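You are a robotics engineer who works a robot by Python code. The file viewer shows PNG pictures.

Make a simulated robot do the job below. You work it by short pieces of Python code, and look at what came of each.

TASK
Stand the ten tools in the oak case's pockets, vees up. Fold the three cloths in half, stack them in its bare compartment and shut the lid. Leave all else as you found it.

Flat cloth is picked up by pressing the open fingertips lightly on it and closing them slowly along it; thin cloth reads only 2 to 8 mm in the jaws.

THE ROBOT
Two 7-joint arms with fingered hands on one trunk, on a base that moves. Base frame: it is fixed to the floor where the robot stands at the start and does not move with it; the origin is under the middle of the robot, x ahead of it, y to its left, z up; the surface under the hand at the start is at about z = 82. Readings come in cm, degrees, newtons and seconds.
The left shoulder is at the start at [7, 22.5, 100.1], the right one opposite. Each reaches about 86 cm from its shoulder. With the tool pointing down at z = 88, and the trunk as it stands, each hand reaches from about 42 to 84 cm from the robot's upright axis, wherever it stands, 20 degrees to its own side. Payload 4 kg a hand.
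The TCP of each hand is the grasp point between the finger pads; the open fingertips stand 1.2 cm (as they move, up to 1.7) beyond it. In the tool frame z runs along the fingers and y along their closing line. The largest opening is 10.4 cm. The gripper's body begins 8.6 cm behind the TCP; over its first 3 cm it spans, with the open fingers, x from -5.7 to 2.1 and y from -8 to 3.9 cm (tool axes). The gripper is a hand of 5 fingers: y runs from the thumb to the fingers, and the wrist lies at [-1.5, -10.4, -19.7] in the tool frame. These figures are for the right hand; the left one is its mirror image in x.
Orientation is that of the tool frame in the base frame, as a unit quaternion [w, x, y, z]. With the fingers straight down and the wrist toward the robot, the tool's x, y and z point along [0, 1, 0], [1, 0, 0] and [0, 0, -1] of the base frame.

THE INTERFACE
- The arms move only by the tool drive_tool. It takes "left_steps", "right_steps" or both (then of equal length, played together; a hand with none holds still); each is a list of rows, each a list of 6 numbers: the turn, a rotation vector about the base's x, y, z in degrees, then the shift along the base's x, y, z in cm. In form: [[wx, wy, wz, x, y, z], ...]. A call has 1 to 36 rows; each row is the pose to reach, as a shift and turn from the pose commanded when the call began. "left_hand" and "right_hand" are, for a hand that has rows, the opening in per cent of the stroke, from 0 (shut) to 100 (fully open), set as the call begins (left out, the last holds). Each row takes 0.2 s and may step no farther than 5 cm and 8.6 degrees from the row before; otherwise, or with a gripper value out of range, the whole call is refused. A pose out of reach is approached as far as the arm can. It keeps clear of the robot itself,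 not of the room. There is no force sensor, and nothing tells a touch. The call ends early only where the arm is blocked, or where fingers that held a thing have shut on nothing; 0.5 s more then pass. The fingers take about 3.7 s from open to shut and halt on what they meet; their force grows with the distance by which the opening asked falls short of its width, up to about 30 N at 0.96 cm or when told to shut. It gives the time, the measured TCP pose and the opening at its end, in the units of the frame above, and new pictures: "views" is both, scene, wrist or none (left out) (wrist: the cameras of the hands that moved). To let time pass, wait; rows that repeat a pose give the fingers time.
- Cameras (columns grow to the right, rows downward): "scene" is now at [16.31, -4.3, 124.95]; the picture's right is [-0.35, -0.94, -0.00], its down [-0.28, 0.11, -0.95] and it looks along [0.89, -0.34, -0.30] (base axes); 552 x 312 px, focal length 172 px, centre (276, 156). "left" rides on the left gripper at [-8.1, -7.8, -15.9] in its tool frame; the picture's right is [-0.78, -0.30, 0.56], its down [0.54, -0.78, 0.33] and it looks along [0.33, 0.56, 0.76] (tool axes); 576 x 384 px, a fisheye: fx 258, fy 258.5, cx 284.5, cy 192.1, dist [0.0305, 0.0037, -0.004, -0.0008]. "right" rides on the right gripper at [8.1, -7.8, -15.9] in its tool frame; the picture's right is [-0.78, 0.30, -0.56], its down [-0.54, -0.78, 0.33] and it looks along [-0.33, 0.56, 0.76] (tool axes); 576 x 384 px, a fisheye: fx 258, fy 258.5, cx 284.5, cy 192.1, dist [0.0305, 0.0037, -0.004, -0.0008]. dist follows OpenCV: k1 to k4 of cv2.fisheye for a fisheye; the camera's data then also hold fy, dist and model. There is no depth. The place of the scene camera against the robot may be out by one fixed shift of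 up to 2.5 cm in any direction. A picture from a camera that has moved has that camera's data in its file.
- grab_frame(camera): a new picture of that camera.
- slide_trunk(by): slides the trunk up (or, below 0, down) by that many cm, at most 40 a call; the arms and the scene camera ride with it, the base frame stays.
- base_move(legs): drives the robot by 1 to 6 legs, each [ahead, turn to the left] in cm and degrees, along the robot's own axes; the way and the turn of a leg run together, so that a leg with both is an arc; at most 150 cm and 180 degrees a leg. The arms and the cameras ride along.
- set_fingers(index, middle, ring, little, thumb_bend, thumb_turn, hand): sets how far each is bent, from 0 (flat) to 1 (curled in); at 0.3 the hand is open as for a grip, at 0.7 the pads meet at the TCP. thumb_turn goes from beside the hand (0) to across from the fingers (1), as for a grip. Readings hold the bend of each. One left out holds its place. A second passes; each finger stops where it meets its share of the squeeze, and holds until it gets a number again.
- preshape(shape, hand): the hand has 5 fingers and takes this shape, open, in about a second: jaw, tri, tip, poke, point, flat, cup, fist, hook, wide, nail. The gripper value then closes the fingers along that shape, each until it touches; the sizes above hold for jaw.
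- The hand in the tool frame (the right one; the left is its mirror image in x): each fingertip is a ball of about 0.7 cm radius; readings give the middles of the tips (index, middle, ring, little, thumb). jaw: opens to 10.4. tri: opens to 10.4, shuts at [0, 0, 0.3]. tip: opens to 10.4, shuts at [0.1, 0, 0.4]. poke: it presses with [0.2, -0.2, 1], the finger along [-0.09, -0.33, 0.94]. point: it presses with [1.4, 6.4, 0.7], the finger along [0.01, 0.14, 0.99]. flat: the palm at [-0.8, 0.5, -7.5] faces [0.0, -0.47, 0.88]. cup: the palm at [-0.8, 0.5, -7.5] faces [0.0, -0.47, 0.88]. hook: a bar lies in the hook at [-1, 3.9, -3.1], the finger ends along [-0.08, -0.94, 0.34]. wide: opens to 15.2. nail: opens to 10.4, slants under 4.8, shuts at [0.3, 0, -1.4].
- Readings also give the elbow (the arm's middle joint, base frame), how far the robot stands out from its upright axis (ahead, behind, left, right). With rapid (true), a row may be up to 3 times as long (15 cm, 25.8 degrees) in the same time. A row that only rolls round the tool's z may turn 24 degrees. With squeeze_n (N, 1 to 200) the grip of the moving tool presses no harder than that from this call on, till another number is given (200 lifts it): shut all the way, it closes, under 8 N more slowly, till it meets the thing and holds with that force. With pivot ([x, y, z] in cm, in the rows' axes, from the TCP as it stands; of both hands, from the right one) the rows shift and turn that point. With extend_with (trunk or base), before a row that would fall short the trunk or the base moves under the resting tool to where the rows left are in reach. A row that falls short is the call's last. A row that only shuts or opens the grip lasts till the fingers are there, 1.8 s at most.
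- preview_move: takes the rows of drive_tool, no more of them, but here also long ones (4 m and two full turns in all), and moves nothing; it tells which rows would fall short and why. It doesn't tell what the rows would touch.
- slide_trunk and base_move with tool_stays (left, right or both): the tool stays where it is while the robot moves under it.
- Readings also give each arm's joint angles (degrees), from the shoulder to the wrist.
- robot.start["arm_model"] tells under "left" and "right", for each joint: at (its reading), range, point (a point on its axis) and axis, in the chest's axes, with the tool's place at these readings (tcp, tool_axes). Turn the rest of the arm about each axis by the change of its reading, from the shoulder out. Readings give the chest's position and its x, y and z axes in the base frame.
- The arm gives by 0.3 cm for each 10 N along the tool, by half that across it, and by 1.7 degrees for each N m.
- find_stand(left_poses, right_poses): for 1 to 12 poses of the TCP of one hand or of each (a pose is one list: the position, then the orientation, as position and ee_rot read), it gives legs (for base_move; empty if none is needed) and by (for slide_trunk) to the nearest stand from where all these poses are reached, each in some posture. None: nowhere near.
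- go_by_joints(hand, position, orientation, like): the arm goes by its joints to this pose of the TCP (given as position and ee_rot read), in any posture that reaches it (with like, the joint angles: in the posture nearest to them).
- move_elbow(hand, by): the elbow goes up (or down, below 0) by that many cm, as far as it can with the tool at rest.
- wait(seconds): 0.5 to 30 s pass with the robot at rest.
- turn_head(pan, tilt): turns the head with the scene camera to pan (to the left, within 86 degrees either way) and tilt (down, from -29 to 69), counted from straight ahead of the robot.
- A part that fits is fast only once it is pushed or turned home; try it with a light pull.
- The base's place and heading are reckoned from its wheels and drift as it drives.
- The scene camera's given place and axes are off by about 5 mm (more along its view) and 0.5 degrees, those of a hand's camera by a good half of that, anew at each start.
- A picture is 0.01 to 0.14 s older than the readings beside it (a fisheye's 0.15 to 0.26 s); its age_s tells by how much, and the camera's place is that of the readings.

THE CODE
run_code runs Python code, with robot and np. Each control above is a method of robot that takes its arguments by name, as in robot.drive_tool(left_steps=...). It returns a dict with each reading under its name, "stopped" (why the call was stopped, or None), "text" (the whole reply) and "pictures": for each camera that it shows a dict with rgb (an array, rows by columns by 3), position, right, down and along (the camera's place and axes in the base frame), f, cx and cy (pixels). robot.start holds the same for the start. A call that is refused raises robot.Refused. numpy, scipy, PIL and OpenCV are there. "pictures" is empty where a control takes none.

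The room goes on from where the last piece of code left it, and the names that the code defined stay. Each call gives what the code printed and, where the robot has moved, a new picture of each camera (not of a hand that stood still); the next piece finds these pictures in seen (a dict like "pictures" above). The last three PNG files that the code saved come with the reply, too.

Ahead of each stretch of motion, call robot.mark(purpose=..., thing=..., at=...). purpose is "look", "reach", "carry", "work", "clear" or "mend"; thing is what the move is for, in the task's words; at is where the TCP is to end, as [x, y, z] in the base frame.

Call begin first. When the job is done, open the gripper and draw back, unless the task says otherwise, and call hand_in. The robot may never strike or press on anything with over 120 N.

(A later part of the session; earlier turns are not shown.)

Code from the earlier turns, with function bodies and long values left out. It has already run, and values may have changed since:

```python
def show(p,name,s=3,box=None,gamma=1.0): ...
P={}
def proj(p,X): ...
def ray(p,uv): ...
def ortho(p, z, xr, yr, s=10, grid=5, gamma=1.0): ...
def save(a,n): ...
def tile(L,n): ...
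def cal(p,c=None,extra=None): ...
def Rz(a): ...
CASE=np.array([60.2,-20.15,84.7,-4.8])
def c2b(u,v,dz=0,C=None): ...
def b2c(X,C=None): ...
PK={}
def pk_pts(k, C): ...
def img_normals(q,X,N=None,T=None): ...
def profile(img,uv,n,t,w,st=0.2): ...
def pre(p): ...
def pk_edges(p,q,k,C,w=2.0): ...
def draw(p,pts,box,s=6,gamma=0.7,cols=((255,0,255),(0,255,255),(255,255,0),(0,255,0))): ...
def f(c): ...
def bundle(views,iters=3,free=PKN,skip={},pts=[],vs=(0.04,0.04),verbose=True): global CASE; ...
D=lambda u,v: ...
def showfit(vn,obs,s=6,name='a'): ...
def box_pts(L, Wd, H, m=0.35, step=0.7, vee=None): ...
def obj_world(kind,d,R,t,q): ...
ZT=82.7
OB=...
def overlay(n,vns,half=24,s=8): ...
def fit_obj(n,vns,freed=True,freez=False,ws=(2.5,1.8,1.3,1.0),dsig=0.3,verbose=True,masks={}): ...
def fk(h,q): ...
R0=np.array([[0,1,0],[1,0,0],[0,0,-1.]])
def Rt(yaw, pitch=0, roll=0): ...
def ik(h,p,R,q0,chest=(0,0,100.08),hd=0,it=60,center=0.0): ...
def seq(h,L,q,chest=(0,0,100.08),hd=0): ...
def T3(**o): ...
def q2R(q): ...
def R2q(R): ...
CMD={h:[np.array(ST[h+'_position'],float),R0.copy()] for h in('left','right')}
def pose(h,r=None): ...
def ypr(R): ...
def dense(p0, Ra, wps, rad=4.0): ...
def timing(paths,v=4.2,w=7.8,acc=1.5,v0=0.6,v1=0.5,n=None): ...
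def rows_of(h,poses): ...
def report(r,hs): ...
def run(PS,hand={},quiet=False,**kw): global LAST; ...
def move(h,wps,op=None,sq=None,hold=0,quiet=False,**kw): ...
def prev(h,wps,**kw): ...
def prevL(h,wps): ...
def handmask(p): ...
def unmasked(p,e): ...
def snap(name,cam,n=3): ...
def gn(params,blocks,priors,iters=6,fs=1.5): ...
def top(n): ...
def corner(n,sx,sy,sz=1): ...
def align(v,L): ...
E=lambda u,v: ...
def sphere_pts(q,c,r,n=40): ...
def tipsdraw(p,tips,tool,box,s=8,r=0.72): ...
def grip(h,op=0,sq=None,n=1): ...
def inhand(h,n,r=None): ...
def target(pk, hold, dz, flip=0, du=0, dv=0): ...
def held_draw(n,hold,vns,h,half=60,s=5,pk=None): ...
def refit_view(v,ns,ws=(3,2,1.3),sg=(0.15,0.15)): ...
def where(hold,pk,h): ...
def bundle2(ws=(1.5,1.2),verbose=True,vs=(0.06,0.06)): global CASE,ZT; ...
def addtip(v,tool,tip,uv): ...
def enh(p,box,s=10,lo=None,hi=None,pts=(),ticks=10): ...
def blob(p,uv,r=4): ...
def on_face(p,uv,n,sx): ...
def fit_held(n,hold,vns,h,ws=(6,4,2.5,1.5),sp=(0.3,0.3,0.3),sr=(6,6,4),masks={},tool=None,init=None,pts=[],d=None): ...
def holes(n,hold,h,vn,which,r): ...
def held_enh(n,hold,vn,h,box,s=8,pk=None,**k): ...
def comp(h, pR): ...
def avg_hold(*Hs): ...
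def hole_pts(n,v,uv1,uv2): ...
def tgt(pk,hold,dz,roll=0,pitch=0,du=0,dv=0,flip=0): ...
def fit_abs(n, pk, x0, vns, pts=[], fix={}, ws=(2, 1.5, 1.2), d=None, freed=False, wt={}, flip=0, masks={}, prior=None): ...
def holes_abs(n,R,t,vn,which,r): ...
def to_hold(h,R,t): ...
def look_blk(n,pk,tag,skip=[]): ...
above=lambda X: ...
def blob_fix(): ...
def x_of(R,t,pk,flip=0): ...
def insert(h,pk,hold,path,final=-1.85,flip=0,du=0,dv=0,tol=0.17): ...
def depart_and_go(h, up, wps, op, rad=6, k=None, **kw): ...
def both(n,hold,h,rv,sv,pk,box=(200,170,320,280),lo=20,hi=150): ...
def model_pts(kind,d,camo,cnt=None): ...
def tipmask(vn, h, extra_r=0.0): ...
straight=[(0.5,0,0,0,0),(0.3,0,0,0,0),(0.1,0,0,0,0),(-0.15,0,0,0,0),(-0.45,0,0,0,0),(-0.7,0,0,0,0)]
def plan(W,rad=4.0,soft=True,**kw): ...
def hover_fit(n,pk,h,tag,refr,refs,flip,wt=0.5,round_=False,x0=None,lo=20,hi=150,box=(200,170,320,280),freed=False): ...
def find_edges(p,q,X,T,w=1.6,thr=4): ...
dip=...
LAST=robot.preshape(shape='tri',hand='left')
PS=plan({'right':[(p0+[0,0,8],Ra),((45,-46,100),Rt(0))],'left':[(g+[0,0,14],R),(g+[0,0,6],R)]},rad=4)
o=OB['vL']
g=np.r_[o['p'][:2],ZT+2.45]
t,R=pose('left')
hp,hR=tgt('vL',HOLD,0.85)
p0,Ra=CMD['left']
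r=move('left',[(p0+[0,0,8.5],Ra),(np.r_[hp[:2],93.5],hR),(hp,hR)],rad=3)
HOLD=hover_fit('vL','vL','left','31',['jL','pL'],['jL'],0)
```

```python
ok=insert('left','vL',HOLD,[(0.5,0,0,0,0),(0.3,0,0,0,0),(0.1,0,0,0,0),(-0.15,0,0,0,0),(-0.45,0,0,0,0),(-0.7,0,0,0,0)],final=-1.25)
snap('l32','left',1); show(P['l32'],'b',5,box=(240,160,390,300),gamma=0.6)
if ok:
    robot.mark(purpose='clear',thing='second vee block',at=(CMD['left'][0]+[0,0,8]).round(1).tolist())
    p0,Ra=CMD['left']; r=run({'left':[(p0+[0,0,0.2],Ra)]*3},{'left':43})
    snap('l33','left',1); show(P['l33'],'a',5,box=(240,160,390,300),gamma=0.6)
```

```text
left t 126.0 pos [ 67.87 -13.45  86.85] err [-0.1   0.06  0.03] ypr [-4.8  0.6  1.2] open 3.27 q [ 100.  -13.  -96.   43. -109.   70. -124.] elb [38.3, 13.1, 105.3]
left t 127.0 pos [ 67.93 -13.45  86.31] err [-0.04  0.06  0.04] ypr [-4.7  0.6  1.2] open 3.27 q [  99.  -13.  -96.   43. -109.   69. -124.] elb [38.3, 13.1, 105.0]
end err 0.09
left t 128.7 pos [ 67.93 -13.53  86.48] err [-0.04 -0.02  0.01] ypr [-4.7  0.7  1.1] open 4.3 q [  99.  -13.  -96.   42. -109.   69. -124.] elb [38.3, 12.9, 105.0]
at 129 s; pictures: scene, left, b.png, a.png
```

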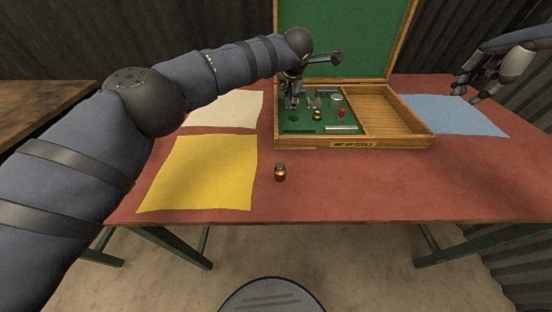

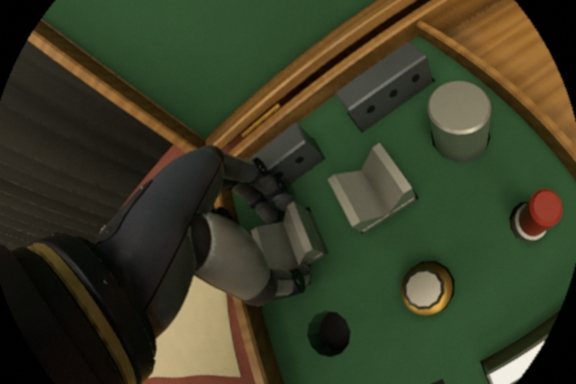

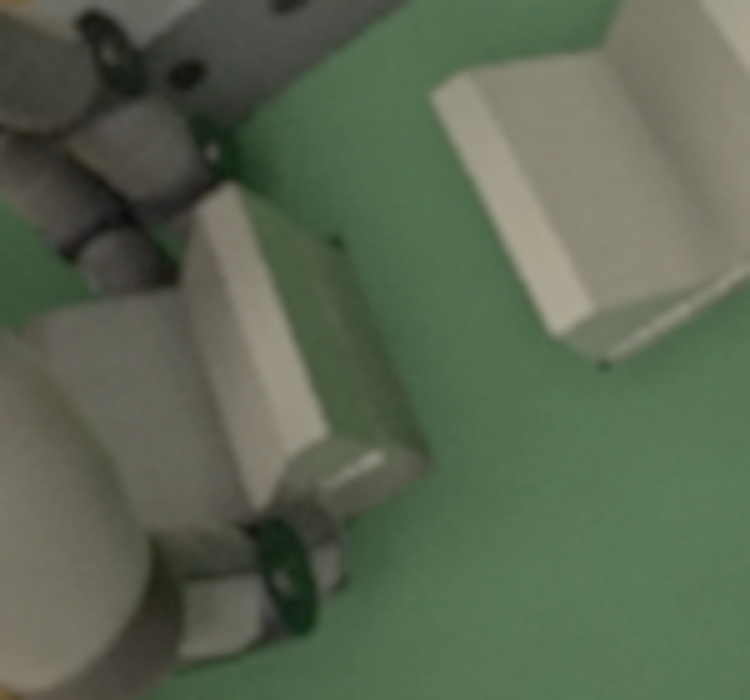

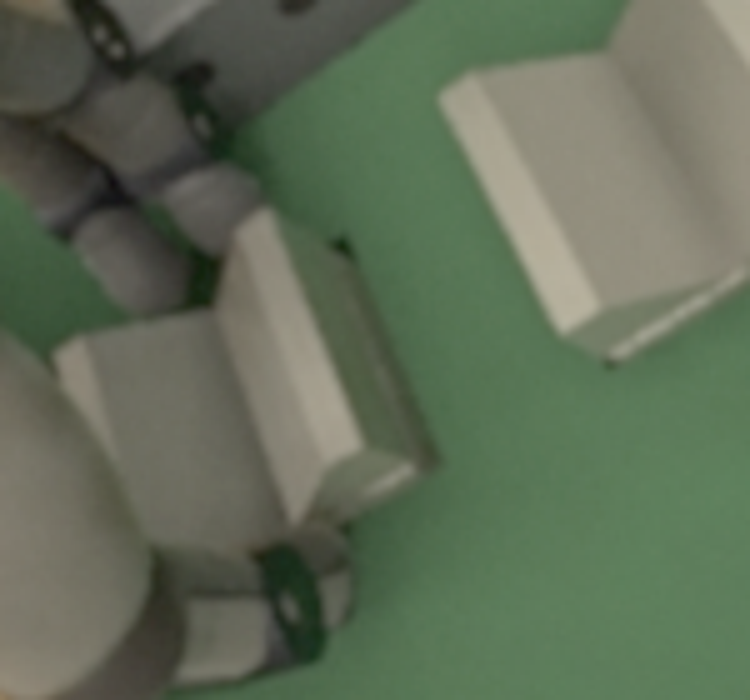

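```python
o=OB['j1']; g=np.r_[o['p'][:2],ZT+2.9]; R=Rt(-15)
robot.mark(purpose='reach',thing='second brass jack',at=g.round(1).tolist())
p0,Ra=CMD['left']; W=[(p0+[0,0,7.5],Ra),(g+[0,0,9],R),(g,R)]
prev('left',W,rad=3)
r=move('left',W,rad=3)
snap('l34','left',3)
fit_obj('j1',['l34'],ws=(3,2,1.3),freed=False,masks={'l34':lambda e:unmasked(P['l34'],e)})
save(tile(overlay('j1',['l34'],55,6),1),'a'); print(inhand('left','j1')[0].round(2))
```

```text
15 every row is in reach
left fingertips at the last pose, as now bent (base frame): [[42.5, -8.1, 84.5], [42.9, -6.3, 84.5], [40.0, -3.9, 90.5], [40.1, -2.8, 91.2], [37.1, -5.7, 84.6]]
left t 131.9 pos [39.94 -6.49 84.93] err [-0.03  0.01 -0.  ] ypr [-15.2   0.1  -0.1] open 4.43 q [ 106.   12.  -94.  123. -114.   85.  -81.] elb [38.4, 27.3, 109.2]
j1 [39.79 -6.44 -0.   82.03  2.97  5.15  2.    3.2 ] med 0.17 n [np.int64(24)]
[ 0.01 -0.17  2.9 ]
at 132 s; pictures: scene, left, a.png
```

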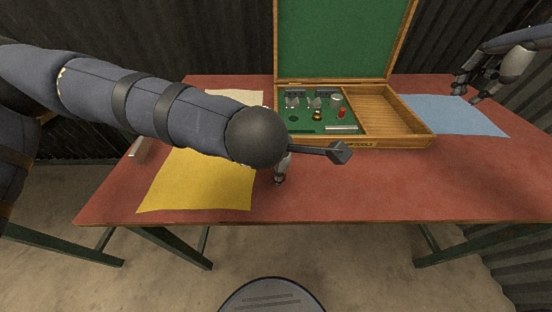

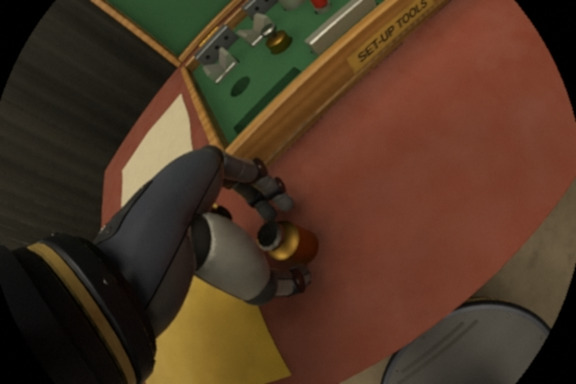

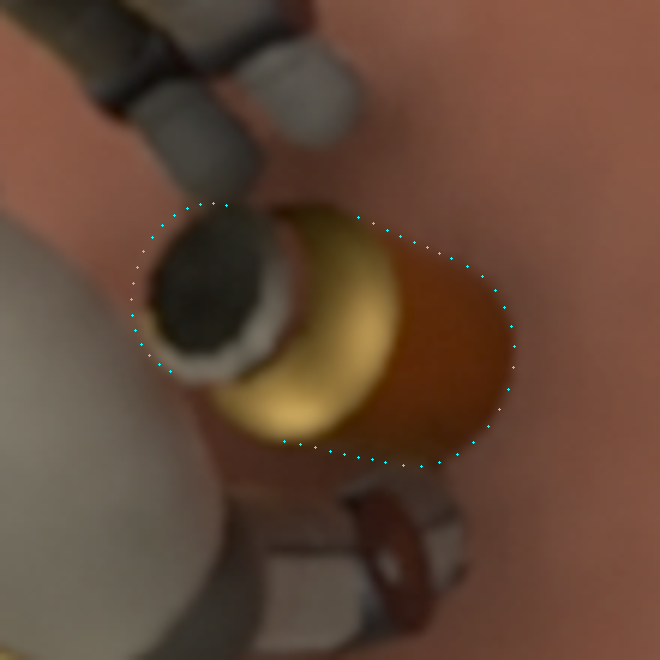

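```python
r=grip('left',0,sq=10); print(r['left_fingertips'])
t,R=pose('left'); HOLD=(np.array([0,0,t[2]-ZT]),R0.T@np.eye(3))
hp,hR=tgt('jL',HOLD,0.8,flip=-10)
robot.mark(purpose='carry',thing='second brass jack',at=tgt('jL',HOLD,-1.7,flip=-10)[0].round(1).tolist())
p0,Ra=CMD['left']
r=move('left',[(p0+[0,0,8],Ra),(np.r_[hp[:2],93],hR),(hp,hR)],rad=3); print(r['left_fingertips'])
snap('l35','left',4); snap('s35','scene',4); refit_view('l35',['pL']); P['s35']['extra']=P['s25']['extra'].copy()
mk={'s35':tipmask('s35','left')}
R,t=fit_abs('j1','jL',[0.0,0,.72,0,0,0],['l35','s35'],ws=(3,2,1.3),masks=mk,wt={'s35':0.5},fix={5:0},prior=[.3,.3,.07,2,2,4])
HOLD=to_hold('left',R,t); both('j1',HOLD,'left','l35','s35','jL',lo=5,hi=80)
def pk_res(v,k):
    p=P[v]; q=cal(p); X,N=pk_pts(PK[k],CASE); e,nn,ok=pk_edges(p,q,PK[k],CASE,2.0); ok&=unmasked(p,e); print([(b2c(x)[:2]-PK[k][:2]).round(1).tolist()+[float(np.round(((ee-proj(q,x))@n_),1))] for x,ee,n_,kk in zip(X,e,nn,ok) if kk])
pk_res('l35','jL')
```

```text
left t 133.6 pos [39.93 -6.5  84.96] err [-0.04  0.    0.03] ypr [-15.2   0.1  -0.1] open 2.11 q [ 106.   12.  -94.  123. -114.   85.  -81.] elb [38.4, 27.3, 109.2]
[[-0.96, 1.52, 0.34], [0.9, 1.7, 0.4], [2.52, -0.74, -5.85], [3.58, -0.72, -6.51], [0.0, -2.11, 0.27]]
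left t 136.4 pos [ 60.54 -12.83  88.58] err [ 0.06  0.07 -0.06] ypr [-14.7  -0.    0.2] open 2.02 q [ 103.   -1.  -93.   71. -109.   72. -118.] elb [39.2, 20.1, 107.3]
[[-0.96, 1.52, 0.34], [0.9, 1.7, 0.4], [2.51, -0.37, -6.51], [3.78, -0.57, -6.97], [0.06, -2.03, 0.3]]
l35 extra [-0.03 -0.12 -0.19 -0.04 -0.01 -0.04] n 24 med 0.21
u,v,dz [0.06 0.24 0.68] r,p,y [-0.4  0.1 -0. ] d [2.97 5.15 2.   3.2 ] cost 7.9 []
[[-1.3, 1.0, -0.0], [-1.5, 0.5, -0.2], [-1.6, 0.0, 0.4], [-1.5, -0.5, -0.2], [-1.3, -1.0, 0.0], [-1.0, -1.3, 0.2], [-0.5, -1.5, -0.3], [0.0, -1.6, 0.0], [0.5, -1.5, -0.3], [1.0, -1.3, -0.2]]
at 136 s; pictures: scene, left, a.png
```

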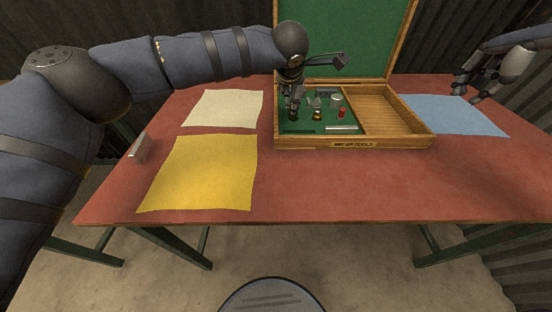

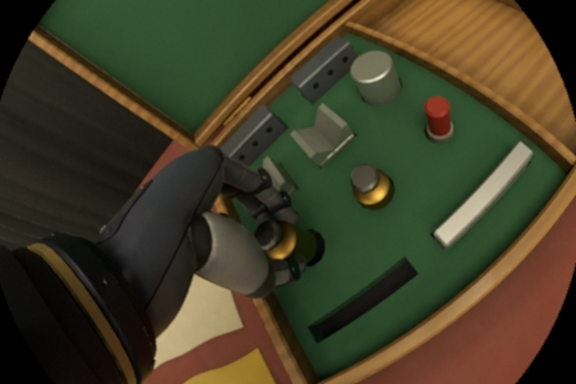

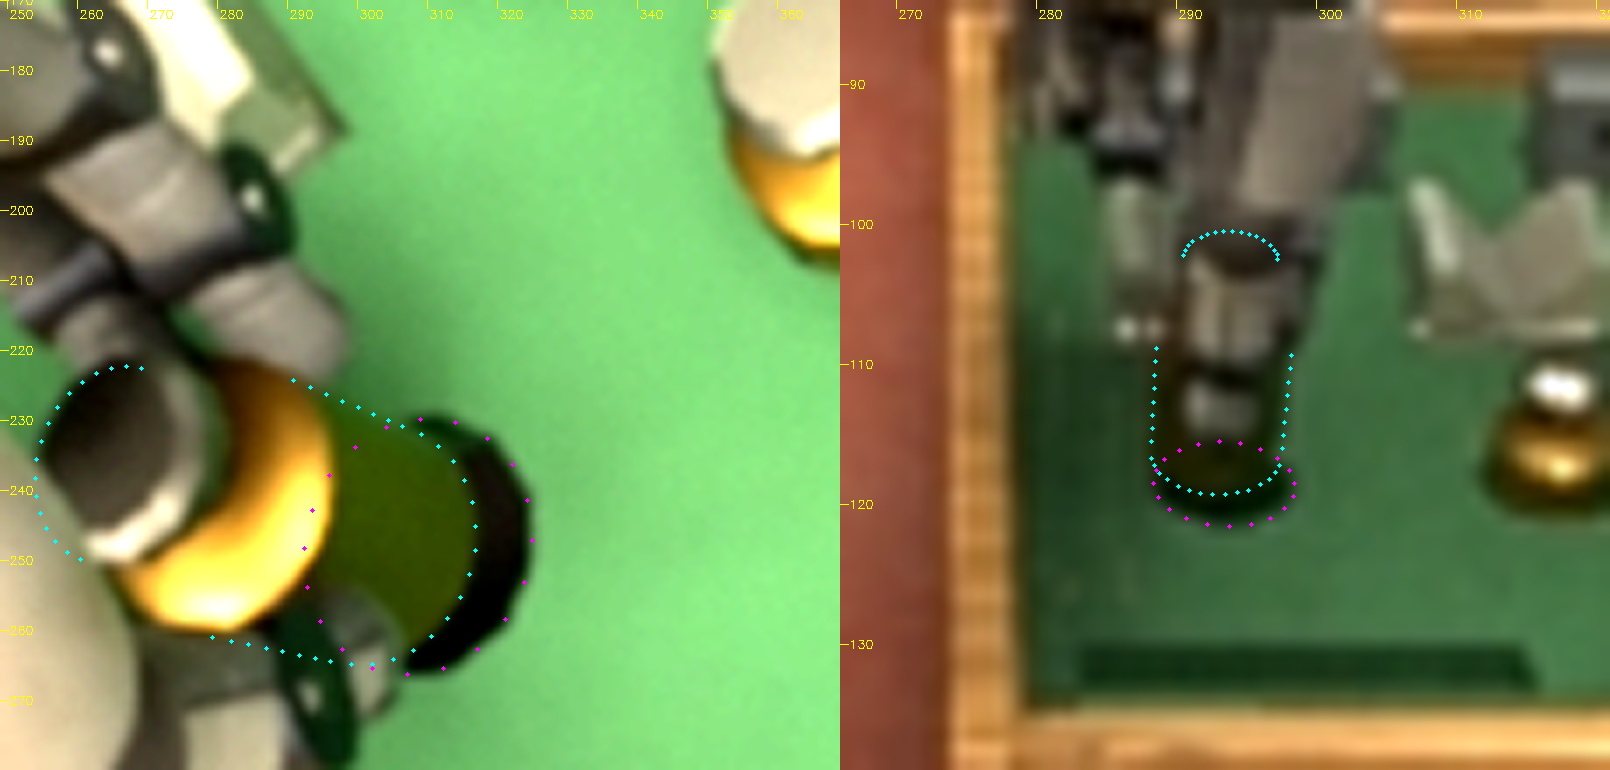

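```python
ok=insert('left','jL',HOLD,straight,final=-1.65)
snap('l36','left',1); show(P['l36'],'b',5,box=(240,160,390,300),gamma=0.6)
```

```text
left t 138.2 pos [ 60.38 -13.14  87.24] err [-0.02  0.01 -0.02] ypr [-14.7  -0.1   0.5] open 2.08 q [ 102.   -1.  -94.   71. -110.   71. -117.] elb [39.3, 19.7, 106.7]
left t 139.1 pos [ 60.39 -13.12  86.28] err [-0.01  0.03 -0.03] ypr [-14.7  -0.1   0.5] open 2.09 q [ 101.   -1.  -95.   72. -111.   71. -116.] elb [39.4, 19.8, 106.3]
end err 0.03
at 139 s; pictures: scene, left, b.png
```

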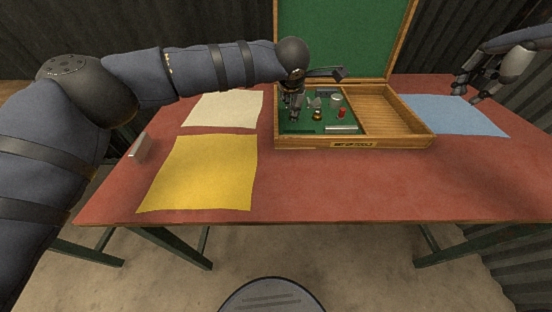

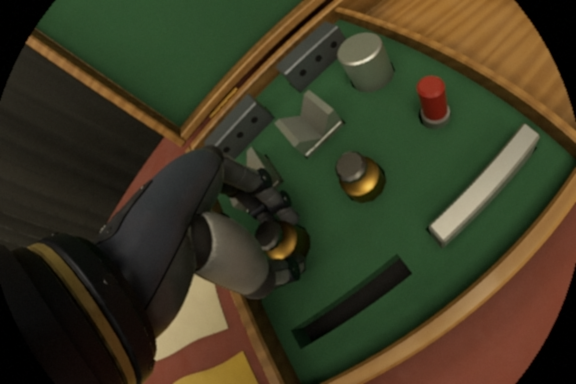

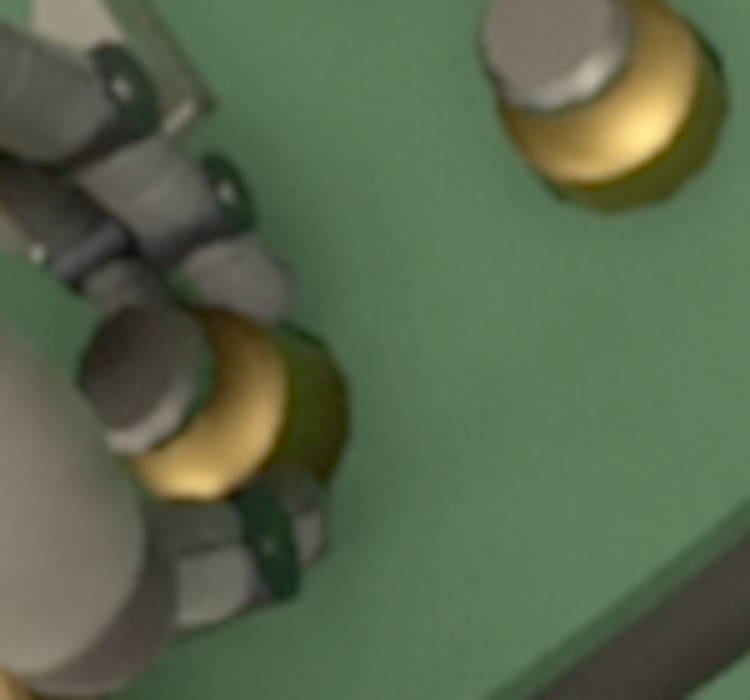

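```python
robot.mark(purpose='clear',thing='second brass jack',at=(CMD['left'][0]+[0,0,8]).round(1).tolist())
p0,Ra=CMD['left']; r=run({'left':[(p0+[0,0,0.1],Ra)]*3},{'left':35})
o=OB['parL']; g=np.r_[o['p'][:2],ZT+3.0]; R=Rt(o['p'][2]+180)
robot.mark(purpose='reach',thing='second parallel',at=g.round(1).tolist())
p0,Ra=CMD['left']; W=[(p0+[0,0,7.5],Ra),(g+[0,0,8],R),(g,R)]
seq('left',[('x',g,o['p'][2]+180)],LAST['left_joint angles'])
rr=prev('left',W,rad=3)
if 'every row is in reach' in rr:
    r=move('left',W,rad=3)
    snap('l37','left',3); OB['parL']['p'][2]+=180
    fit_obj('parL',['l37'],ws=(3,2,1.3),freed=False,masks={'l37':lambda e:unmasked(P['l37'],e)})
    save(tile(overlay('parL',['l37'],70,6),1),'a'); print(inhand('left','parL')[0].round(2))
```

```text
left t 140.2 pos [ 60.37 -13.12  86.38] err [-0.03  0.03 -0.03] ypr [-14.7   0.    0.6] open 3.38 q [ 101.   -1.  -95.   72. -111.   71. -116.] elb [39.4, 19.8, 106.3]
left x [ 121.   39. -125.   99.  -90.  104.  -37.] err 0.0 elbow [ 30.  42. 113.]
22 every row is in reach
left fingertips at the last pose, as now bent (base frame): [[53.0, 33.8, 84.6], [51.2, 33.7, 84.6], [49.8, 30.4, 91.1], [48.6, 30.4, 91.7], [52.3, 28.6, 84.7]]
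left t 144.9 pos [52.24 31.36 85.02] err [-0.05  0.09 -0.01] ypr [93.4  0.2 -0. ] open 3.43 q [ 122.   39. -127.   99.  -89.  102.  -37.] elb [30.2, 41.8, 113.4]
parL [52.35 31.24 92.89 82.03  1.4   9.4   3.67] med 0.36 n [np.int64(36)]
[-0.1  -0.14  2.99]
at 145 s; pictures: scene, left, a.png
```

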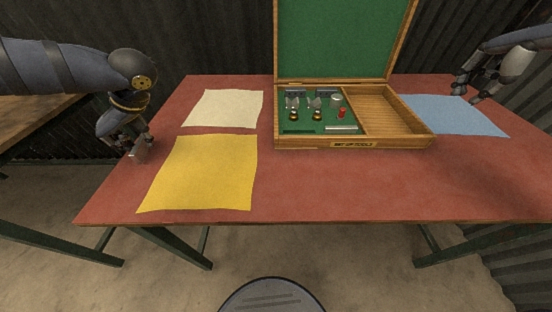

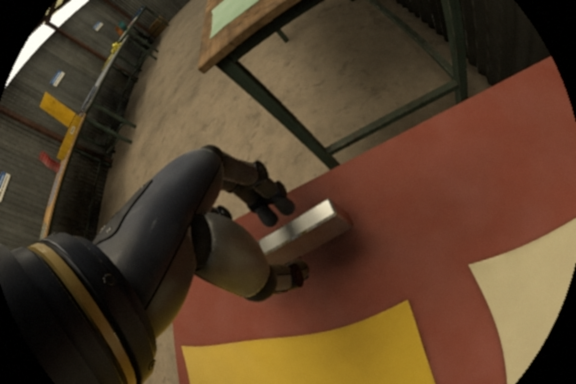

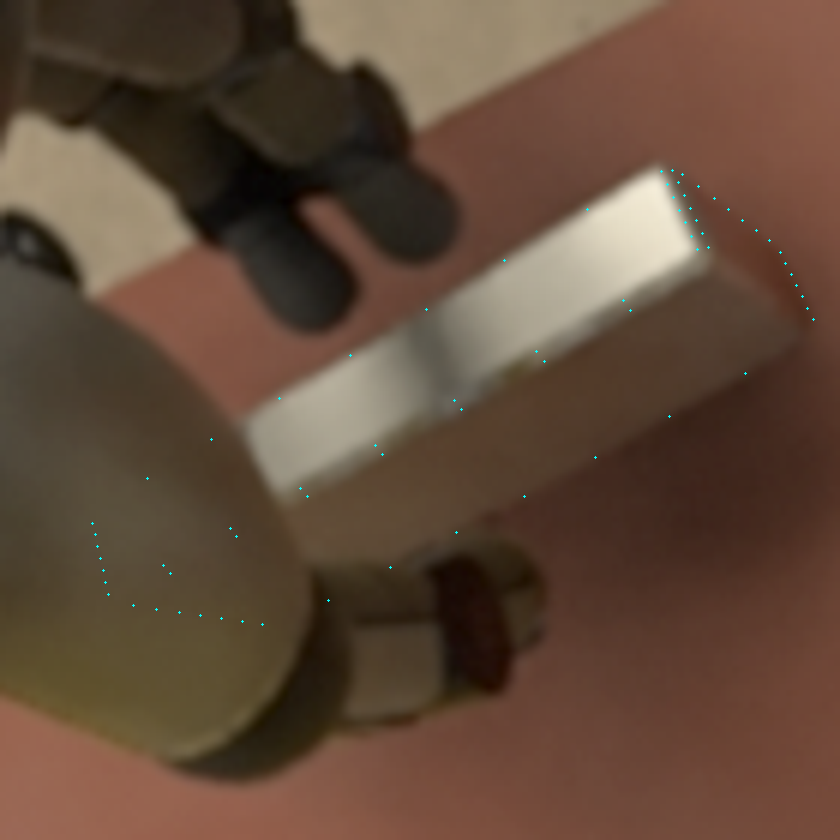

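```python
refit_view('r31',['jL','pL'])
r=grip('left',0,sq=12); print(r['left_fingertips'])
t,R=pose('left'); HOLD=(np.array([-0.05,-0.2,t[2]-ZT]),R0.T@np.eye(3))
hp,hR=tgt('pL',HOLD,0.85)
robot.mark(purpose='carry',thing='second parallel',at=tgt('pL',HOLD,-1.5)[0].round(1).tolist())
p0,Ra=CMD['left']
r=move('left',[(p0+[0,0,8],Ra),(np.r_[hp[:2],93.5],hR),(hp,hR)],rad=2.5); print(r['left_fingertips'])
snap('l38','left',4); snap('s38','scene',4); snap('r38','right',4); P['s38']['extra']=P['s25']['extra'].copy(); P['r38']['extra']=P['r31']['extra'].copy()
P['l38']['extra']=np.array([-.02,-.06,-.06,0,0,0.])
pk_res('l38','pL')
mk={'s38':tipmask('s38','left'),'r38':tipmask('r38','left')}
R,t=fit_abs('parL','pL',[0.0,0,.7,0,0,0],['l38','s38','r38'],ws=(3,2,1.3),masks=mk,wt={'s38':0.5},prior=[.3,.3,.1,3,3,3])
HOLD=to_hold('left',R,t); both('parL',HOLD,'left','l38','s38','pL',lo=10,hi=130,box=(185,160,325,270))
u,v=proj(cal(P['r38']),t+[0,0,2]).astype(int); save(held_enh('parL',HOLD,'r38','left',(max(u-45,0),v-35,max(u-45,0)+90,v+35),8,'pL',lo=10,hi=150),'b')
```

```text
r31 extra [-0.01  0.02 -0.09 -0.02  0.05 -0.01] n 44 med 0.13
left t 147.3 pos [52.29 31.27 84.97] err [-0.   -0.   -0.06] ypr [93.4  0.2  0.1] open 1.04 q [ 122.   38. -127.   99.  -89.  102.  -37.] elb [30.3, 41.8, 113.4]
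[[-0.82, 1.07, 0.39], [0.88, 1.14, 0.39], [2.57, -0.63, -6.37], [3.67, -0.53, -6.89], [0.0, -1.34, 0.37]]
left t 151.7 pos [ 54.08 -13.54  88.72] err [-0.01 -0.    0.02] ypr [-4.5 -0.1  0.1] open 1.02 q [ 107.   -2.  -95.   83. -109.   81.  -97.] elb [38.5, 19.4, 109.7]
[[-0.82, 1.07, 0.39], [0.94, 1.09, 0.46], [2.42, -0.48, -6.58], [3.67, -0.64, -7.11], [0.0, -1.34, 0.37]]
[[-0.8, -4.4, -0.2], [-0.8, -3.3, -0.2], [-0.8, -2.2, -0.2], [-0.8, -1.1, -0.1], [0.8, -4.4, 0.5], [-0.4, -4.8, -0.3], [-0.0, -4.8, -0.5], [0.4, -4.8, -0.5]]
u,v,dz [0.14 0.03 0.8 ] r,p,y [-1.1  1.5  0.1] d [1.4  9.4  3.67] cost 25.1 []
at 152 s; pictures: scene, left, a.png, b.png
```

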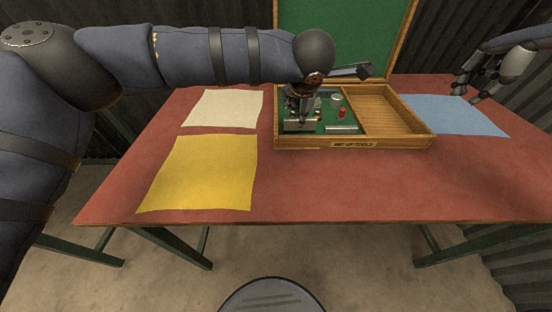

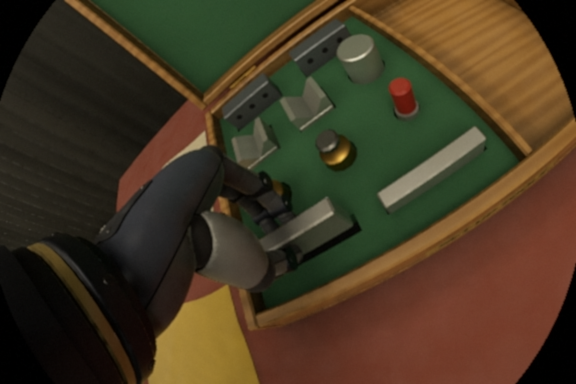

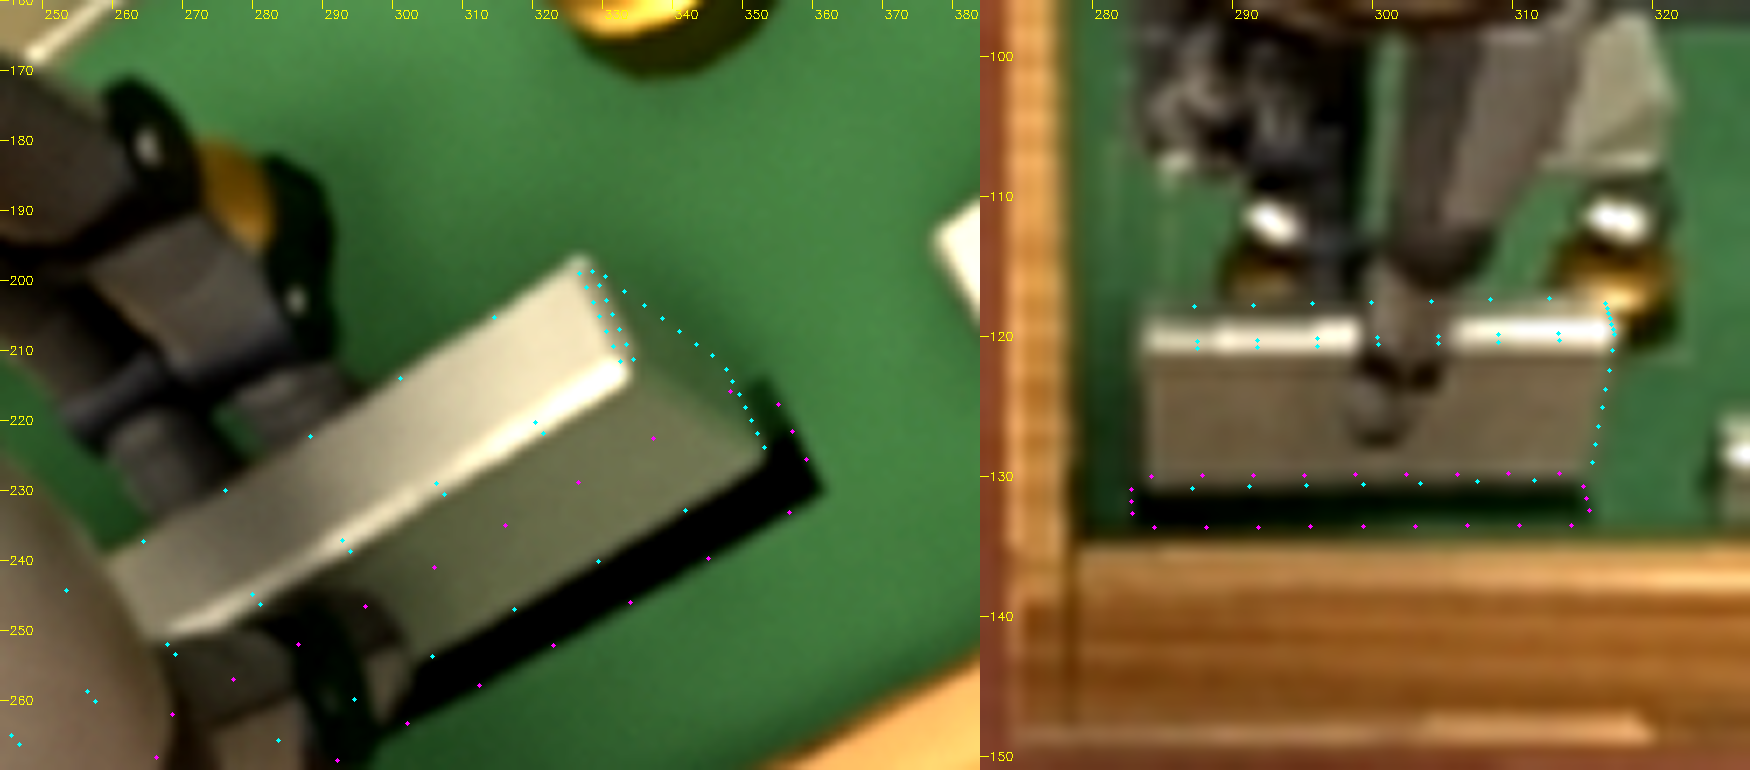

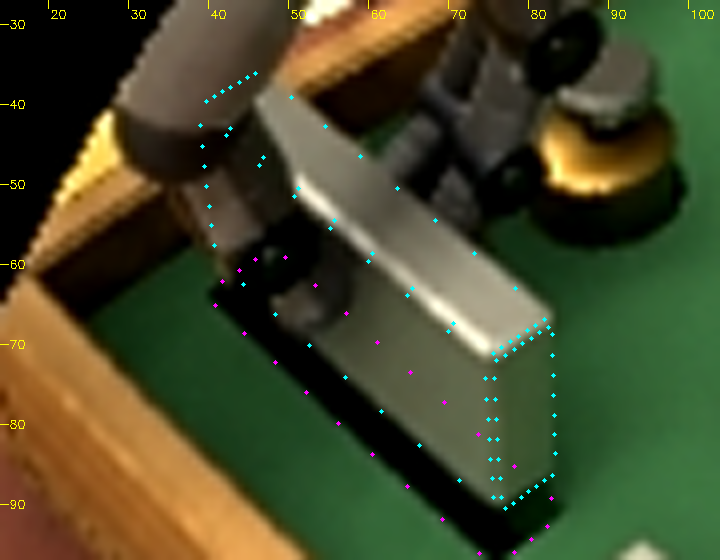

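```python
ok=insert('left','pL',HOLD,[(0.75,0,0,0,0)]+dip,final=-1.5,du=-0.02,dv=-0.02)
snap('l39','left',1); show(P['l39'],'b',5,box=(240,160,390,300),gamma=0.6)
```

```text
left t 154.0 pos [ 53.83 -13.63  86.99] err [-0.01 -0.    0.04] ypr [-4.9  1.7  1.2] open 1.01 q [ 104.   -2.  -94.   85. -114.   83.  -95.] elb [39.0, 19.2, 107.9]
left t 155.1 pos [ 53.83 -13.62  86.42] err [-0.01  0.01  0.02] ypr [-5.   1.5  1.1] open 1.04 q [ 104.   -2.  -95.   85. -115.   82.  -95.] elb [39.0, 19.3, 107.6]
end err 0.0
at 155 s; pictures: scene, left, b.png
```

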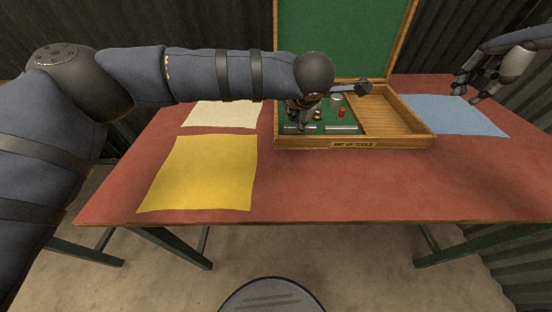

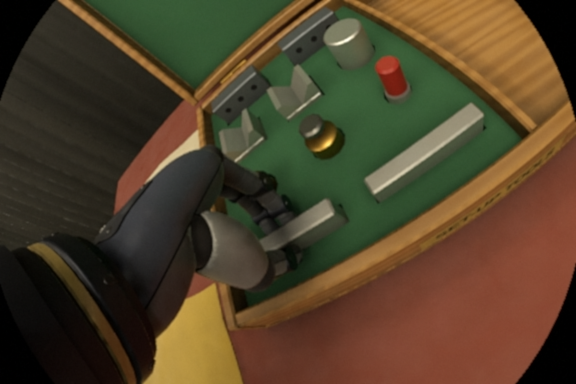

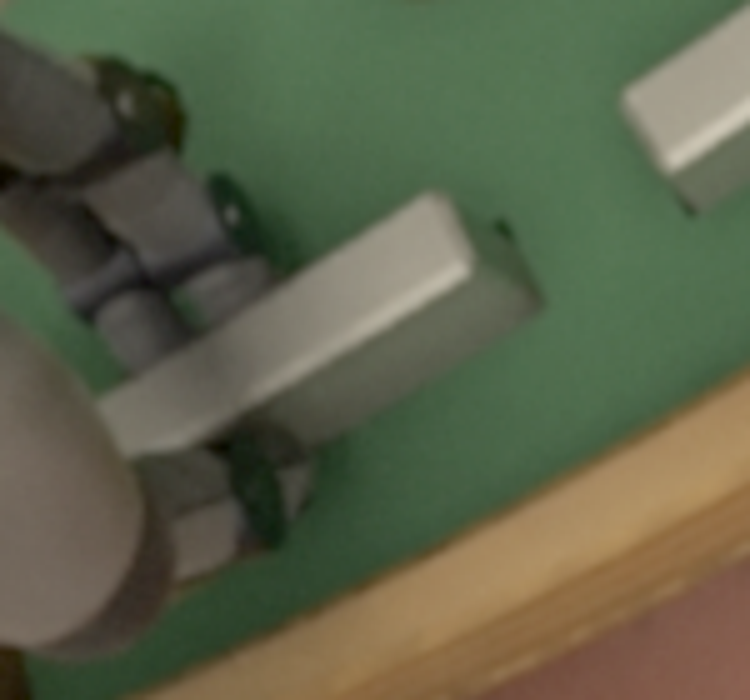

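```python
robot.mark(purpose='clear',thing='second parallel',at=(CMD['left'][0]+[0,0,8]).round(1).tolist())
r=grip('left',20)
q=cal(P['r1'])
for nm,uv in {'torso low corner':E(350,22),'torso2':E(385,3),'torso3':E(255,2),'col front top':E(236,3),'col front foot':E(228,262),'col right foot':E(190,332),'col back foot':E(128,312),'base front':E(422,325),'base back':E(77,330)}.items():
    d=ray(q,uv); o=q['position']; print(nm,[(o+d*(y-o[1])/d[1]).round(1).tolist() for y in(-14,-7,0,7)])
a=ortho(cal(P['s22']),82.1,(25,95),(-10,40),s=12); b=ortho(cal(P['r9']),82.1,(25,95),(-95,-45),s=12); c=ortho(cal(P['s0']),82.1,(25,95),(-95,-45),s=12)
save(np.hstack([a,b,c]),'a')
def orthoc(p,z,ur,vr,s=20,grid=2,gamma=0.8):
    q=dict(cal(p)); R=Rz(-CASE[3]); q['position']=R@(q['position']-np.r_[CASE[:2],0])
    for k in('right','down','along'): q[k]=R@q[k]
    return ortho(q,z,ur,vr,s,grid,gamma)
save(np.hstack([orthoc(P['r31'],86.8,(-14,24),(-34,-8)),orthoc(P['r31'],83.05,(-14,24),(-34,-8)),orthoc(P['r0'],86.8,(-14,24),(-34,-8))]),'b')
```

```text
left t 156.6 pos [ 53.84 -13.65  86.49] err [ 0.   -0.02  0.09] ypr [-4.9  1.7  1.1] open 1.99 q [ 104.   -2.  -95.   85. -115.   82.  -95.] elb [39.0, 19.2, 107.6]
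torso low corner [[13.5, -14.0, 85.0], [11.2, -7.0, 80.2], [8.9, 0.0, 75.4], [6.7, 7.0, 70.5]]
torso2 [[15.3, -14.0, 87.2], [13.4, -7.0, 82.8], [11.6, 0.0, 78.4], [9.7, 7.0, 74.0]]
torso3 [[6.6, -14.0, 84.2], [3.0, -7.0, 79.3], [-0.6, 0.0, 74.3], [-4.1, 7.0, 69.3]]
col front top [[5.2, -14.0, 83.8], [1.3, -7.0, 78.7], [-2.5, 0.0, 73.6], [-6.4, 7.0, 68.5]]
col front foot [[5.1, -14.0, 55.7], [1.2, -7.0, 45.2], [-2.6, 0.0, 34.7], [-6.5, 7.0, 24.3]]
col right foot [[-0.9, -14.0, 39.8], [-5.9, -7.0, 26.3], [-10.9, 0.0, 12.8], [-15.9, 7.0, -0.7]]
col back foot [[-9.6, -14.0, 39.7], [-16.2, -7.0, 26.2], [-22.9, 0.0, 12.7], [-29.6, 7.0, -0.8]]
base front [[25.6, -14.0, 56.1], [25.7, -7.0, 45.7], [25.8, 0.0, 35.3], [25.8, 7.0, 24.9]]
base back [[-19.8, -14.0, 30.7], [-28.5, -7.0, 15.4], [-37.1, 0.0, 0.2], [-45.7, 7.0, -15.0]]
at 157 s; pictures: scene, left, a.png, b.png
```

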